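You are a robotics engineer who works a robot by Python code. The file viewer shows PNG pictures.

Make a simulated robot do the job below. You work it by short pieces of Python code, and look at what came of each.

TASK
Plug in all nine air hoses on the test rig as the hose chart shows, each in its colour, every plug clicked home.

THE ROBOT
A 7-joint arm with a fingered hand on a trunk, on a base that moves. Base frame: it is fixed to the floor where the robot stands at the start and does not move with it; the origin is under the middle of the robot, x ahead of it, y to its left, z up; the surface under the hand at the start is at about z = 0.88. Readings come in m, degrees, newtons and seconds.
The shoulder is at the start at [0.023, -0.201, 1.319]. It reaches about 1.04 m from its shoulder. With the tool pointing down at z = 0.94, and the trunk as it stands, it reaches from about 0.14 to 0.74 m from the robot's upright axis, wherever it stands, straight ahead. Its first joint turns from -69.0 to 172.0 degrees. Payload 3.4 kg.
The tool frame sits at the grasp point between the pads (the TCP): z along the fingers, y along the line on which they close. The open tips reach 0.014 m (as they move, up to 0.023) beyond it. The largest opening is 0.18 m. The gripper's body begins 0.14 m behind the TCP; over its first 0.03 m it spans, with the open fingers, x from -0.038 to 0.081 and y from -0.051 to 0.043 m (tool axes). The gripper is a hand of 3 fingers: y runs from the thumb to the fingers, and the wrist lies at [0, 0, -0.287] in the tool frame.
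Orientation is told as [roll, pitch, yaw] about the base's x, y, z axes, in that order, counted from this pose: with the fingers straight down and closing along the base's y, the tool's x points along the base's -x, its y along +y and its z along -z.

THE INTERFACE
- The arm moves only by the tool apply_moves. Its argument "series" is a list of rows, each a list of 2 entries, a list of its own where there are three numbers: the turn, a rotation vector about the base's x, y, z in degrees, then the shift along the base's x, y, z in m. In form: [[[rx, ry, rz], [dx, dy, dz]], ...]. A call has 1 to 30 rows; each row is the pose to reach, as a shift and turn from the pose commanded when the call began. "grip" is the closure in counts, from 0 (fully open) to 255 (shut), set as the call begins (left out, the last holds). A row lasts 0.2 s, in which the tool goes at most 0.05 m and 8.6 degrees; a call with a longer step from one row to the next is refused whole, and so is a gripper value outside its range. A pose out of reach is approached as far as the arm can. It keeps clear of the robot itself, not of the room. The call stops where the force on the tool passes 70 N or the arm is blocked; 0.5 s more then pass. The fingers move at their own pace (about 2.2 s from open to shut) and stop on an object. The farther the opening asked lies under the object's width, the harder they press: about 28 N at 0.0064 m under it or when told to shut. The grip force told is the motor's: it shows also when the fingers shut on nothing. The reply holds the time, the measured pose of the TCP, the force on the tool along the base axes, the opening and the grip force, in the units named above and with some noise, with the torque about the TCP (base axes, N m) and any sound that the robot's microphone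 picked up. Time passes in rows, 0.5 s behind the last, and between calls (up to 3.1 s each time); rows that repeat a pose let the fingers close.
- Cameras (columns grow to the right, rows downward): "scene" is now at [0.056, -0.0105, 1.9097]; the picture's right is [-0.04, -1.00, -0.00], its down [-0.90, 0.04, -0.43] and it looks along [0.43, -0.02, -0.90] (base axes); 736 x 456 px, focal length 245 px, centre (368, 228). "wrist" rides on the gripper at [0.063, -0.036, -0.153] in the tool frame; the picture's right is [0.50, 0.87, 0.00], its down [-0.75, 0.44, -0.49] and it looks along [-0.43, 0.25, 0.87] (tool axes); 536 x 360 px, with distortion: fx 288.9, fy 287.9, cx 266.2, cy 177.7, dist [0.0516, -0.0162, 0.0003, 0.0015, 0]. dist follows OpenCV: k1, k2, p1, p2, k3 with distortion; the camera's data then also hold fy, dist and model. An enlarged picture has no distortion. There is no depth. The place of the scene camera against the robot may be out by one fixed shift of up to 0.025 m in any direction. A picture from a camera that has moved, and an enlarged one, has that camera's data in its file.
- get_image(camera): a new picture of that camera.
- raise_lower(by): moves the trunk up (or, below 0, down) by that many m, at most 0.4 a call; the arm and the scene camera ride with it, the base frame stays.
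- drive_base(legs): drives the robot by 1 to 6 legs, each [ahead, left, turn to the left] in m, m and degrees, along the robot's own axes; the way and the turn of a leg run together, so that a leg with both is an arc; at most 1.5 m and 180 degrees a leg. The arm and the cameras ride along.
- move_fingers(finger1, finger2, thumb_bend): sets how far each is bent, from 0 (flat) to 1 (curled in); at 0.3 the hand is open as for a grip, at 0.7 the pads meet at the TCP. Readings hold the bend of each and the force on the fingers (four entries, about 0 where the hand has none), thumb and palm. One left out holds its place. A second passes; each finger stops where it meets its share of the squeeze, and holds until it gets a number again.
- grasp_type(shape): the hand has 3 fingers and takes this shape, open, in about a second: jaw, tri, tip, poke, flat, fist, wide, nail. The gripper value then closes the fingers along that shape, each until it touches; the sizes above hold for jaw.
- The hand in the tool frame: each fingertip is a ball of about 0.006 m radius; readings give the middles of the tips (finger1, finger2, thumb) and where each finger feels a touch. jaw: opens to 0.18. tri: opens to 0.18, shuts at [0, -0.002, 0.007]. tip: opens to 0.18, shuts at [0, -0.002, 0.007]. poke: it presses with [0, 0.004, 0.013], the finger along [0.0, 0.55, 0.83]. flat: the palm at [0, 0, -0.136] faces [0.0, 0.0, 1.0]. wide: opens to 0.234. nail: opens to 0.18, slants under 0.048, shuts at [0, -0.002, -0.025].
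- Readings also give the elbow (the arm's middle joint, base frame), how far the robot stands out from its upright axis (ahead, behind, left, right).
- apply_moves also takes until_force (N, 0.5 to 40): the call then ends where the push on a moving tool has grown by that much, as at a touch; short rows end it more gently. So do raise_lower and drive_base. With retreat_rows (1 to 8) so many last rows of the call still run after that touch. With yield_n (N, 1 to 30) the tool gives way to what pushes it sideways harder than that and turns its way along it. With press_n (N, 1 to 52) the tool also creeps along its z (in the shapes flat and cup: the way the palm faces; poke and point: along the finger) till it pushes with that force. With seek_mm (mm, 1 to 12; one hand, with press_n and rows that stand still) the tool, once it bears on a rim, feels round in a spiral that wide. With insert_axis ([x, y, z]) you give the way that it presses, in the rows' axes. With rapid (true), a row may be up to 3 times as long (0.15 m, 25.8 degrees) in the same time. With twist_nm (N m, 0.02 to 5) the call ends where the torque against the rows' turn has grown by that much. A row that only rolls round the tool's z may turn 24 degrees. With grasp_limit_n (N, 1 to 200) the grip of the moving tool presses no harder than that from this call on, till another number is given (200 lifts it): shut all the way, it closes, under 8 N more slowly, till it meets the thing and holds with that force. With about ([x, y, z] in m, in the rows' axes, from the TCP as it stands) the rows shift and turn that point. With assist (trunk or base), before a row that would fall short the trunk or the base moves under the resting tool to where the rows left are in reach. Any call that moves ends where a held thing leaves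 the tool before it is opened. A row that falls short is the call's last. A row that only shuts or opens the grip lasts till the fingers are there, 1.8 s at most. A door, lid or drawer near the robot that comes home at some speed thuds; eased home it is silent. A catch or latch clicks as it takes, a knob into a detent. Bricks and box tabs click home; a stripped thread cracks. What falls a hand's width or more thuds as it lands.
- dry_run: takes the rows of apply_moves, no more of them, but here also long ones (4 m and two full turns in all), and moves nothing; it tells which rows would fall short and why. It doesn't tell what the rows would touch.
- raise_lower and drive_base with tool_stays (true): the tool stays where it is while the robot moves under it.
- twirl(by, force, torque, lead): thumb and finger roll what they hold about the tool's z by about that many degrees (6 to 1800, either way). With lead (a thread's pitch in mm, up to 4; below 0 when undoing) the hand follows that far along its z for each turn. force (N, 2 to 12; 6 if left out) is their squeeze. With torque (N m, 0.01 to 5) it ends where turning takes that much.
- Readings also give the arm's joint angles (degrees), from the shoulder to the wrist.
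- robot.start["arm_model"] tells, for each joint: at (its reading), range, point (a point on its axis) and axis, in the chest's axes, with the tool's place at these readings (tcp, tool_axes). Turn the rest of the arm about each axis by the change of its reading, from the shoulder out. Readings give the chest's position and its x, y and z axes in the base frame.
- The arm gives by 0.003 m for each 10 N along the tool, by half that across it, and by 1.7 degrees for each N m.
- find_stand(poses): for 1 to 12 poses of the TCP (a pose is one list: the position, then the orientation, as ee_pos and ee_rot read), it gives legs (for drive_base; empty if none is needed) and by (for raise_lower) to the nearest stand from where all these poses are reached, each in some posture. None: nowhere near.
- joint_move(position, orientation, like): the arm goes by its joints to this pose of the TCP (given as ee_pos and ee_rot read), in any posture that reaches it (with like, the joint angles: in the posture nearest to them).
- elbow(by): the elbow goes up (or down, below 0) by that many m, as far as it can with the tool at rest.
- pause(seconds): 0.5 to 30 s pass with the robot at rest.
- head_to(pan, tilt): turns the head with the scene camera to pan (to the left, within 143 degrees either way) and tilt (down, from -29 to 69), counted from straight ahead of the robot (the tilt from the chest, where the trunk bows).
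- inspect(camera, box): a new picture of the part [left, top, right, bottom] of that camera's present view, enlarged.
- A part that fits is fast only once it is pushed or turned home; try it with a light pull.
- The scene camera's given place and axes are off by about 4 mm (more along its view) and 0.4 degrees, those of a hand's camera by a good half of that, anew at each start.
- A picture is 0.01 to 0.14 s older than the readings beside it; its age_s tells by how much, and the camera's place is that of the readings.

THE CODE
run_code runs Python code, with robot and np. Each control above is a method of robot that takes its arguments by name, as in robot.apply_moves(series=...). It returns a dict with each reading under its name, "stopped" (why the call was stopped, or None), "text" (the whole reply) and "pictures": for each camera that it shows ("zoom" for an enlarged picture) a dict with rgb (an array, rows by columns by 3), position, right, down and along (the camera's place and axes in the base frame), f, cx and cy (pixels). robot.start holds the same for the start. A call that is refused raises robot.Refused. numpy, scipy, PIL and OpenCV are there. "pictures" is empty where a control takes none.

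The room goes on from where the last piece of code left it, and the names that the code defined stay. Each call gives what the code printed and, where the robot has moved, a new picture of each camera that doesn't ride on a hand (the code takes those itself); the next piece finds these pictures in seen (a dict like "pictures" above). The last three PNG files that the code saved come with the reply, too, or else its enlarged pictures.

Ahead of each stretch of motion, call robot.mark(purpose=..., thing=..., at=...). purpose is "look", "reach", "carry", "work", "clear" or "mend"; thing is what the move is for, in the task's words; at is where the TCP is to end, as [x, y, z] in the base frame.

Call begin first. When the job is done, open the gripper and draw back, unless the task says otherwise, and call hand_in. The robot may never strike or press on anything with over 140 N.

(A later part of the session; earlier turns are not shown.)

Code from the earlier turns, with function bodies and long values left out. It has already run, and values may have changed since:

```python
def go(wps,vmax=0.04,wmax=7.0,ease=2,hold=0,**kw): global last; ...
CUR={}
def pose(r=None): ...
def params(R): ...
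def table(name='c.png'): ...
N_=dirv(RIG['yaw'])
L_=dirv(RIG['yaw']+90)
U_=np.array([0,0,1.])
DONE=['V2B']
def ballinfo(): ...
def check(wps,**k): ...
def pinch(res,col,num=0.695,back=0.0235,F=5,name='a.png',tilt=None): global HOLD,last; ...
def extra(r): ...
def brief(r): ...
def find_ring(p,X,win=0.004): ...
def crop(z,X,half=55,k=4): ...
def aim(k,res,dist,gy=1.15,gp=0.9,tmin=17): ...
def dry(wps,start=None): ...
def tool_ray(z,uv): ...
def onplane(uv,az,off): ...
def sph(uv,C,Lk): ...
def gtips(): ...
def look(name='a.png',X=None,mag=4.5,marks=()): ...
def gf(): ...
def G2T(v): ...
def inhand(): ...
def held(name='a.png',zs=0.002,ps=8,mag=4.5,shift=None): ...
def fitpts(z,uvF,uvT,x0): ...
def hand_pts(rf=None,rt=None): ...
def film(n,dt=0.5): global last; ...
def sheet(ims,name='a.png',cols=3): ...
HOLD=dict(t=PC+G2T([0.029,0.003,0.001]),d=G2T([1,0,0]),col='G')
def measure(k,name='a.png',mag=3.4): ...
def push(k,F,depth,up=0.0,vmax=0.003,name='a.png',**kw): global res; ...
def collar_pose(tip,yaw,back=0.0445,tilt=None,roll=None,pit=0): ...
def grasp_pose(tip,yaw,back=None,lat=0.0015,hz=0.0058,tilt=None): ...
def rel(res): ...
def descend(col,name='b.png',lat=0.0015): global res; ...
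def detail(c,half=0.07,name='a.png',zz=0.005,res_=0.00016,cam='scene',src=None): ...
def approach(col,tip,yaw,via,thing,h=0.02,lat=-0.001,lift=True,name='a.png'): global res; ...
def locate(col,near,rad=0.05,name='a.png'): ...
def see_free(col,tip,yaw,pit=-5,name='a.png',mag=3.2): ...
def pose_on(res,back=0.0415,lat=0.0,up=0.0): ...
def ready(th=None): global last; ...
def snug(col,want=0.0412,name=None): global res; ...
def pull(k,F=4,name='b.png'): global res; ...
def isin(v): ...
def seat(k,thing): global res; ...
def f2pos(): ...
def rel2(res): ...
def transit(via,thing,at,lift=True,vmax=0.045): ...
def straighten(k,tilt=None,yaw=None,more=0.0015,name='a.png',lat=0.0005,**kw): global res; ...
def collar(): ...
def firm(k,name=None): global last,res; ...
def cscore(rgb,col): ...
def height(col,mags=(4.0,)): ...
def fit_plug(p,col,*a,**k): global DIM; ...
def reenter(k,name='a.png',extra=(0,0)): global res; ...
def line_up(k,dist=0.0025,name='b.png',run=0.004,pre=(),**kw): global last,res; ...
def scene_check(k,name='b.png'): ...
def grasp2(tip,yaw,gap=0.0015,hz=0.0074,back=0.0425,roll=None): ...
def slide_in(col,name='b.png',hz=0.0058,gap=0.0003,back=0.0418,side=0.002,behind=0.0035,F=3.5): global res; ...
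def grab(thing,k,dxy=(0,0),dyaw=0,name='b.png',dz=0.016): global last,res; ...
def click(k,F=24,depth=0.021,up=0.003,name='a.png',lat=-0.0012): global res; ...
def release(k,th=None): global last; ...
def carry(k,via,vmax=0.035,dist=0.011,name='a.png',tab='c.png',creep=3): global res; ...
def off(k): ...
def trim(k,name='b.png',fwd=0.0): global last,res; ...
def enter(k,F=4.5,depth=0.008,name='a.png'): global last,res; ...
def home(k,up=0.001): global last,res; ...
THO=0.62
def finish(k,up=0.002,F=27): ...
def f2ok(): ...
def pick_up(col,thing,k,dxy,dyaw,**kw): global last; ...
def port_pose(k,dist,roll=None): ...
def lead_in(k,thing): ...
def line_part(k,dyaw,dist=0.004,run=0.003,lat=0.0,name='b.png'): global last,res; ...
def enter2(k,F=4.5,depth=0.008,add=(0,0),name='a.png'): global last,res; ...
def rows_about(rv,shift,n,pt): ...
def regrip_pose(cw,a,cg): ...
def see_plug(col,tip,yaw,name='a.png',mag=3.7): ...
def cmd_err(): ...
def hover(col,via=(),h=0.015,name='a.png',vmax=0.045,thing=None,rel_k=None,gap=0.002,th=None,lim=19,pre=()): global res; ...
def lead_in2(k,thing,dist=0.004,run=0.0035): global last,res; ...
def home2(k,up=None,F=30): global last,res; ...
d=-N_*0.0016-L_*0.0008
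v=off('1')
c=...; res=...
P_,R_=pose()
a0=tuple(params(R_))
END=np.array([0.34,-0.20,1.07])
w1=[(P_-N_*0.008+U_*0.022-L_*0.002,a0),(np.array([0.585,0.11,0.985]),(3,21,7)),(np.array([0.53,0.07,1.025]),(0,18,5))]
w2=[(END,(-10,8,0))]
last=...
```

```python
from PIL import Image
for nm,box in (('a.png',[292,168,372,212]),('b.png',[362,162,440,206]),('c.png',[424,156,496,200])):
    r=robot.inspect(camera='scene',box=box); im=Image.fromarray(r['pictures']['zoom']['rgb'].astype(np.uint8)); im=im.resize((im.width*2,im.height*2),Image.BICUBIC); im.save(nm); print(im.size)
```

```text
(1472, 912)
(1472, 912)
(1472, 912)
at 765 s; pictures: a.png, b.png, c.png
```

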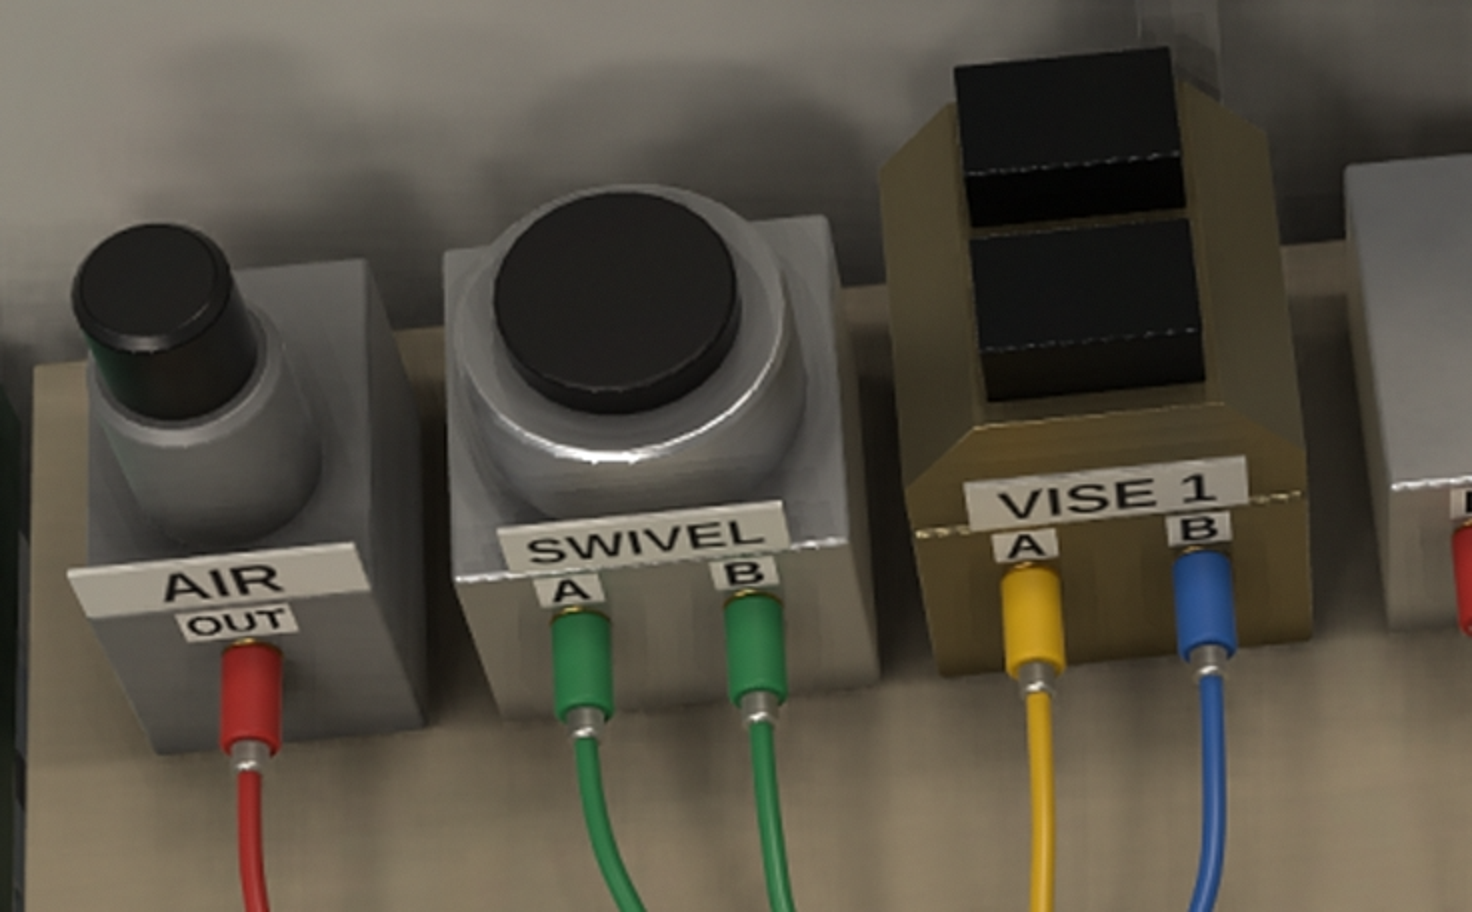

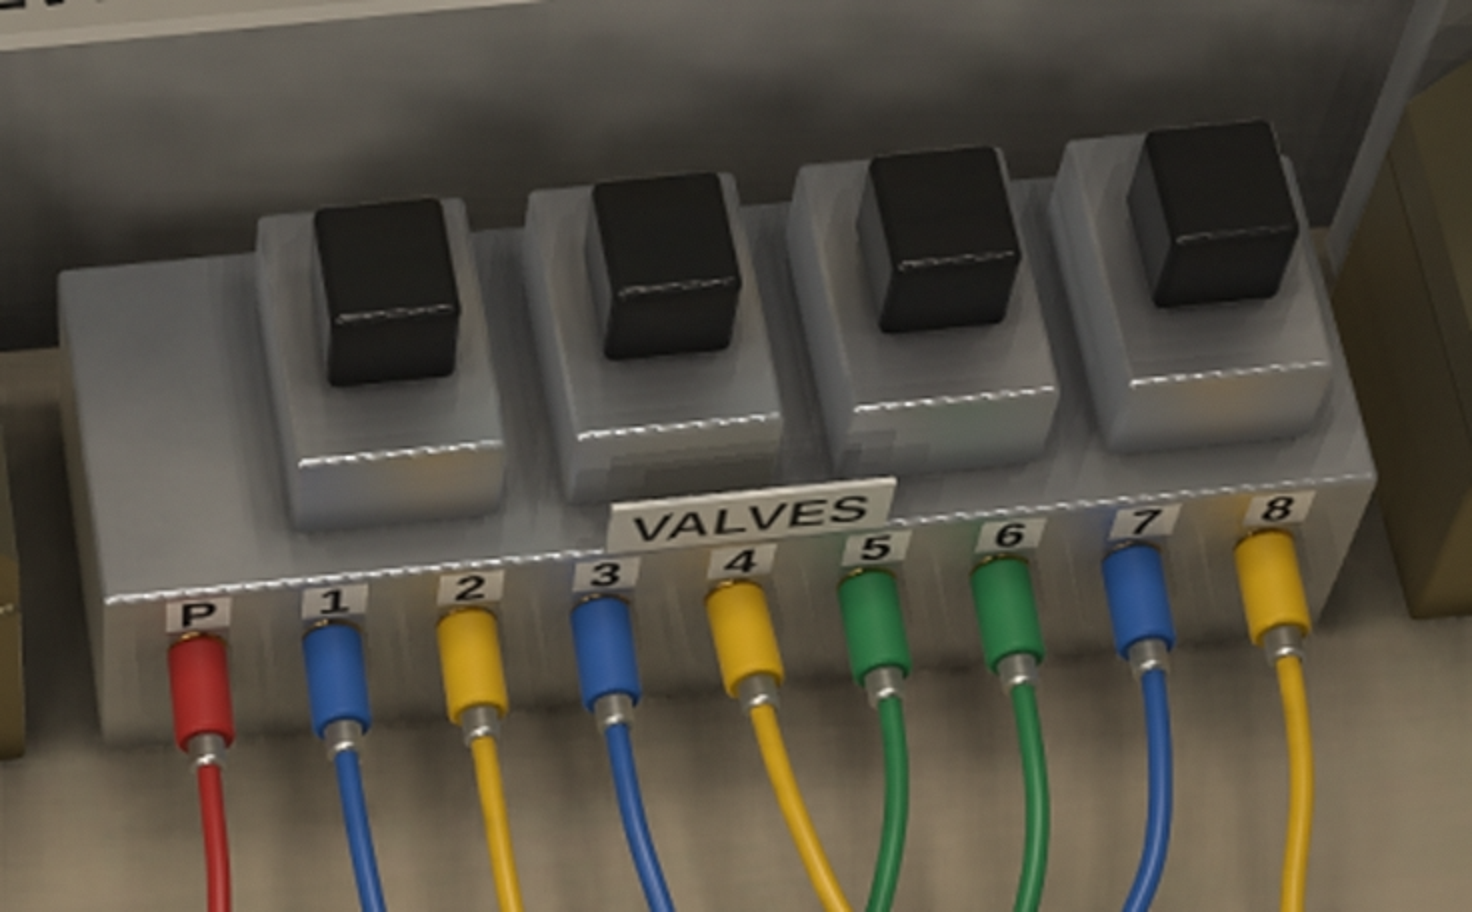

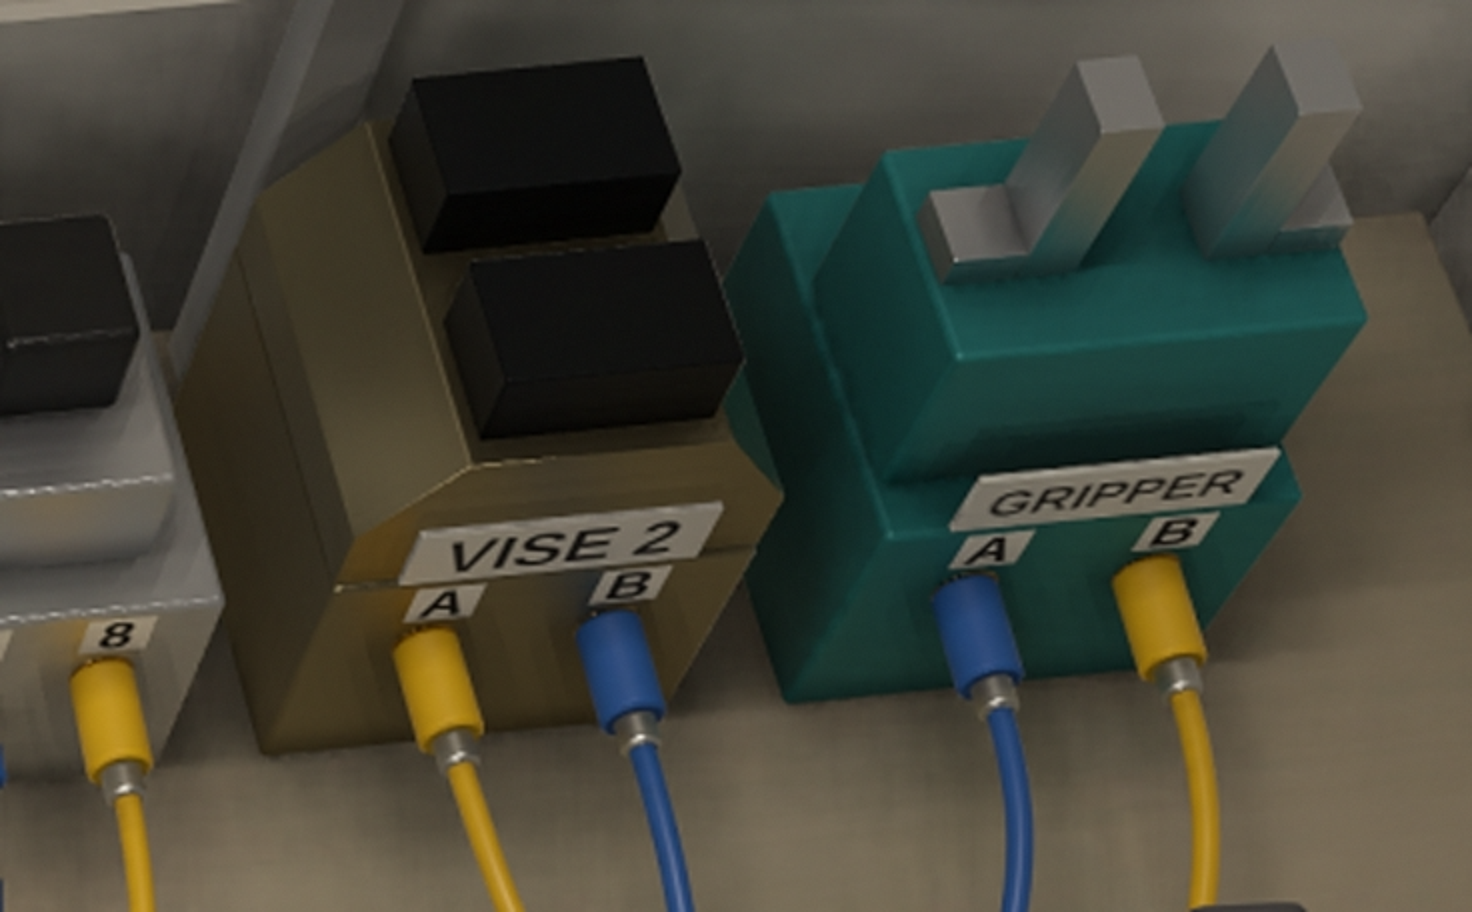

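```python
r=robot.inspect(camera='scene',box=[336,72,488,168]); Image.fromarray(r['pictures']['zoom']['rgb'].astype(np.uint8)).save('a.png')
detail((0.455,0.10),0.07,'b.png'); detail((0.455,0.24),0.07,'c.png')
```

```text
at 765 s; pictures: a.png, b.png, c.png
```

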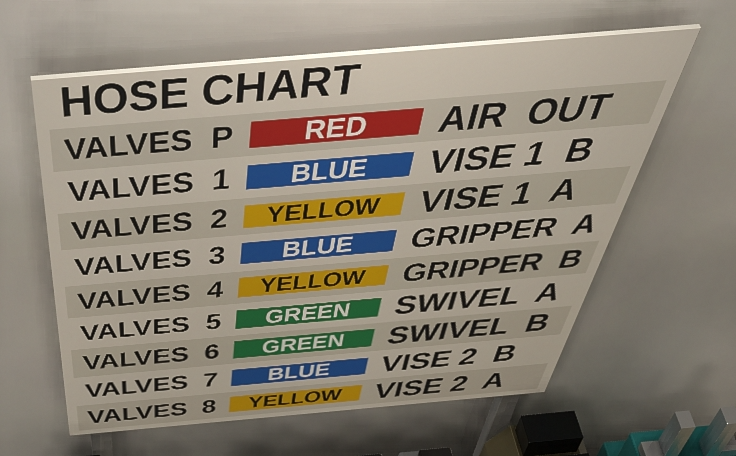

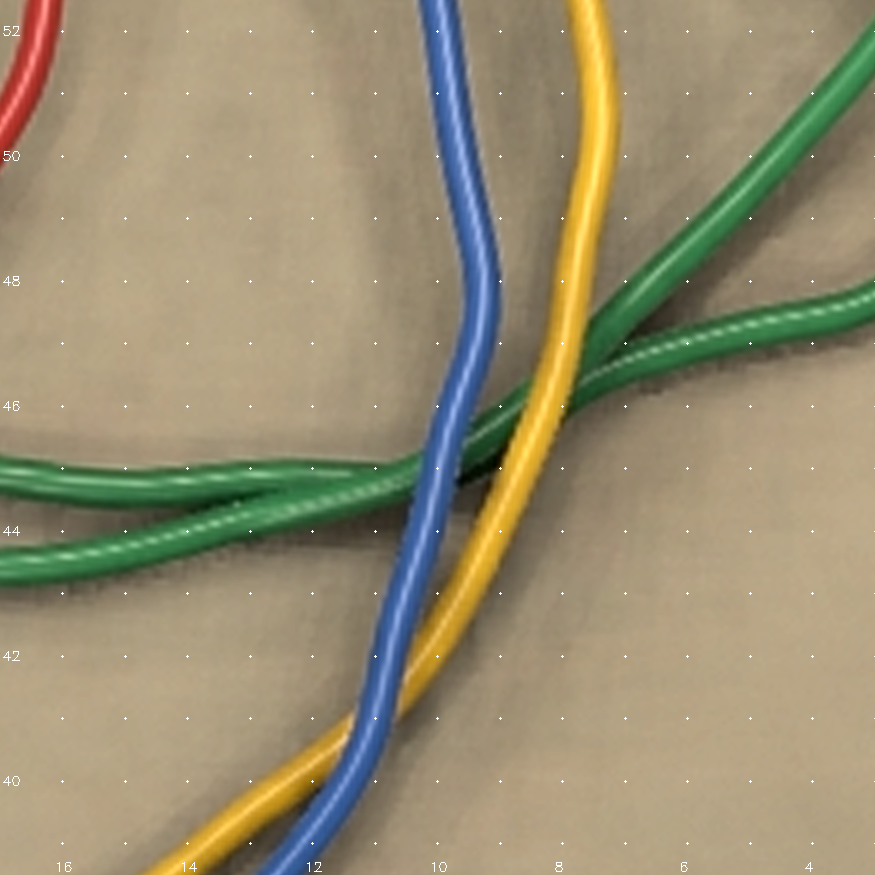

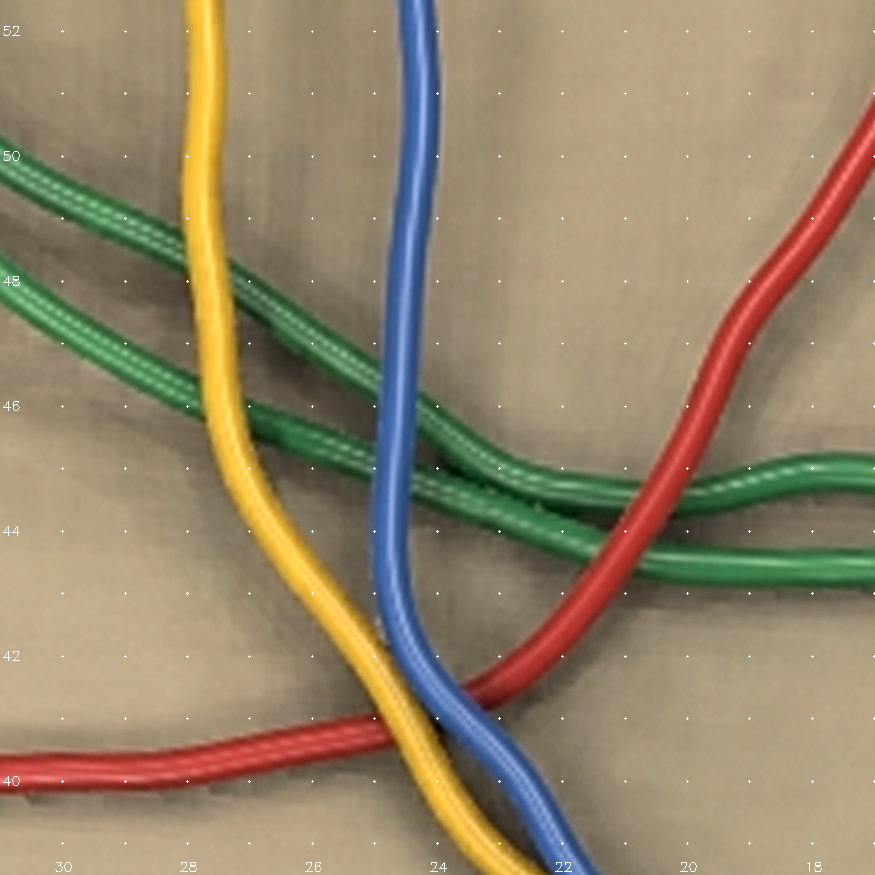

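Request:
hand_in()

```text
Handed in.
```

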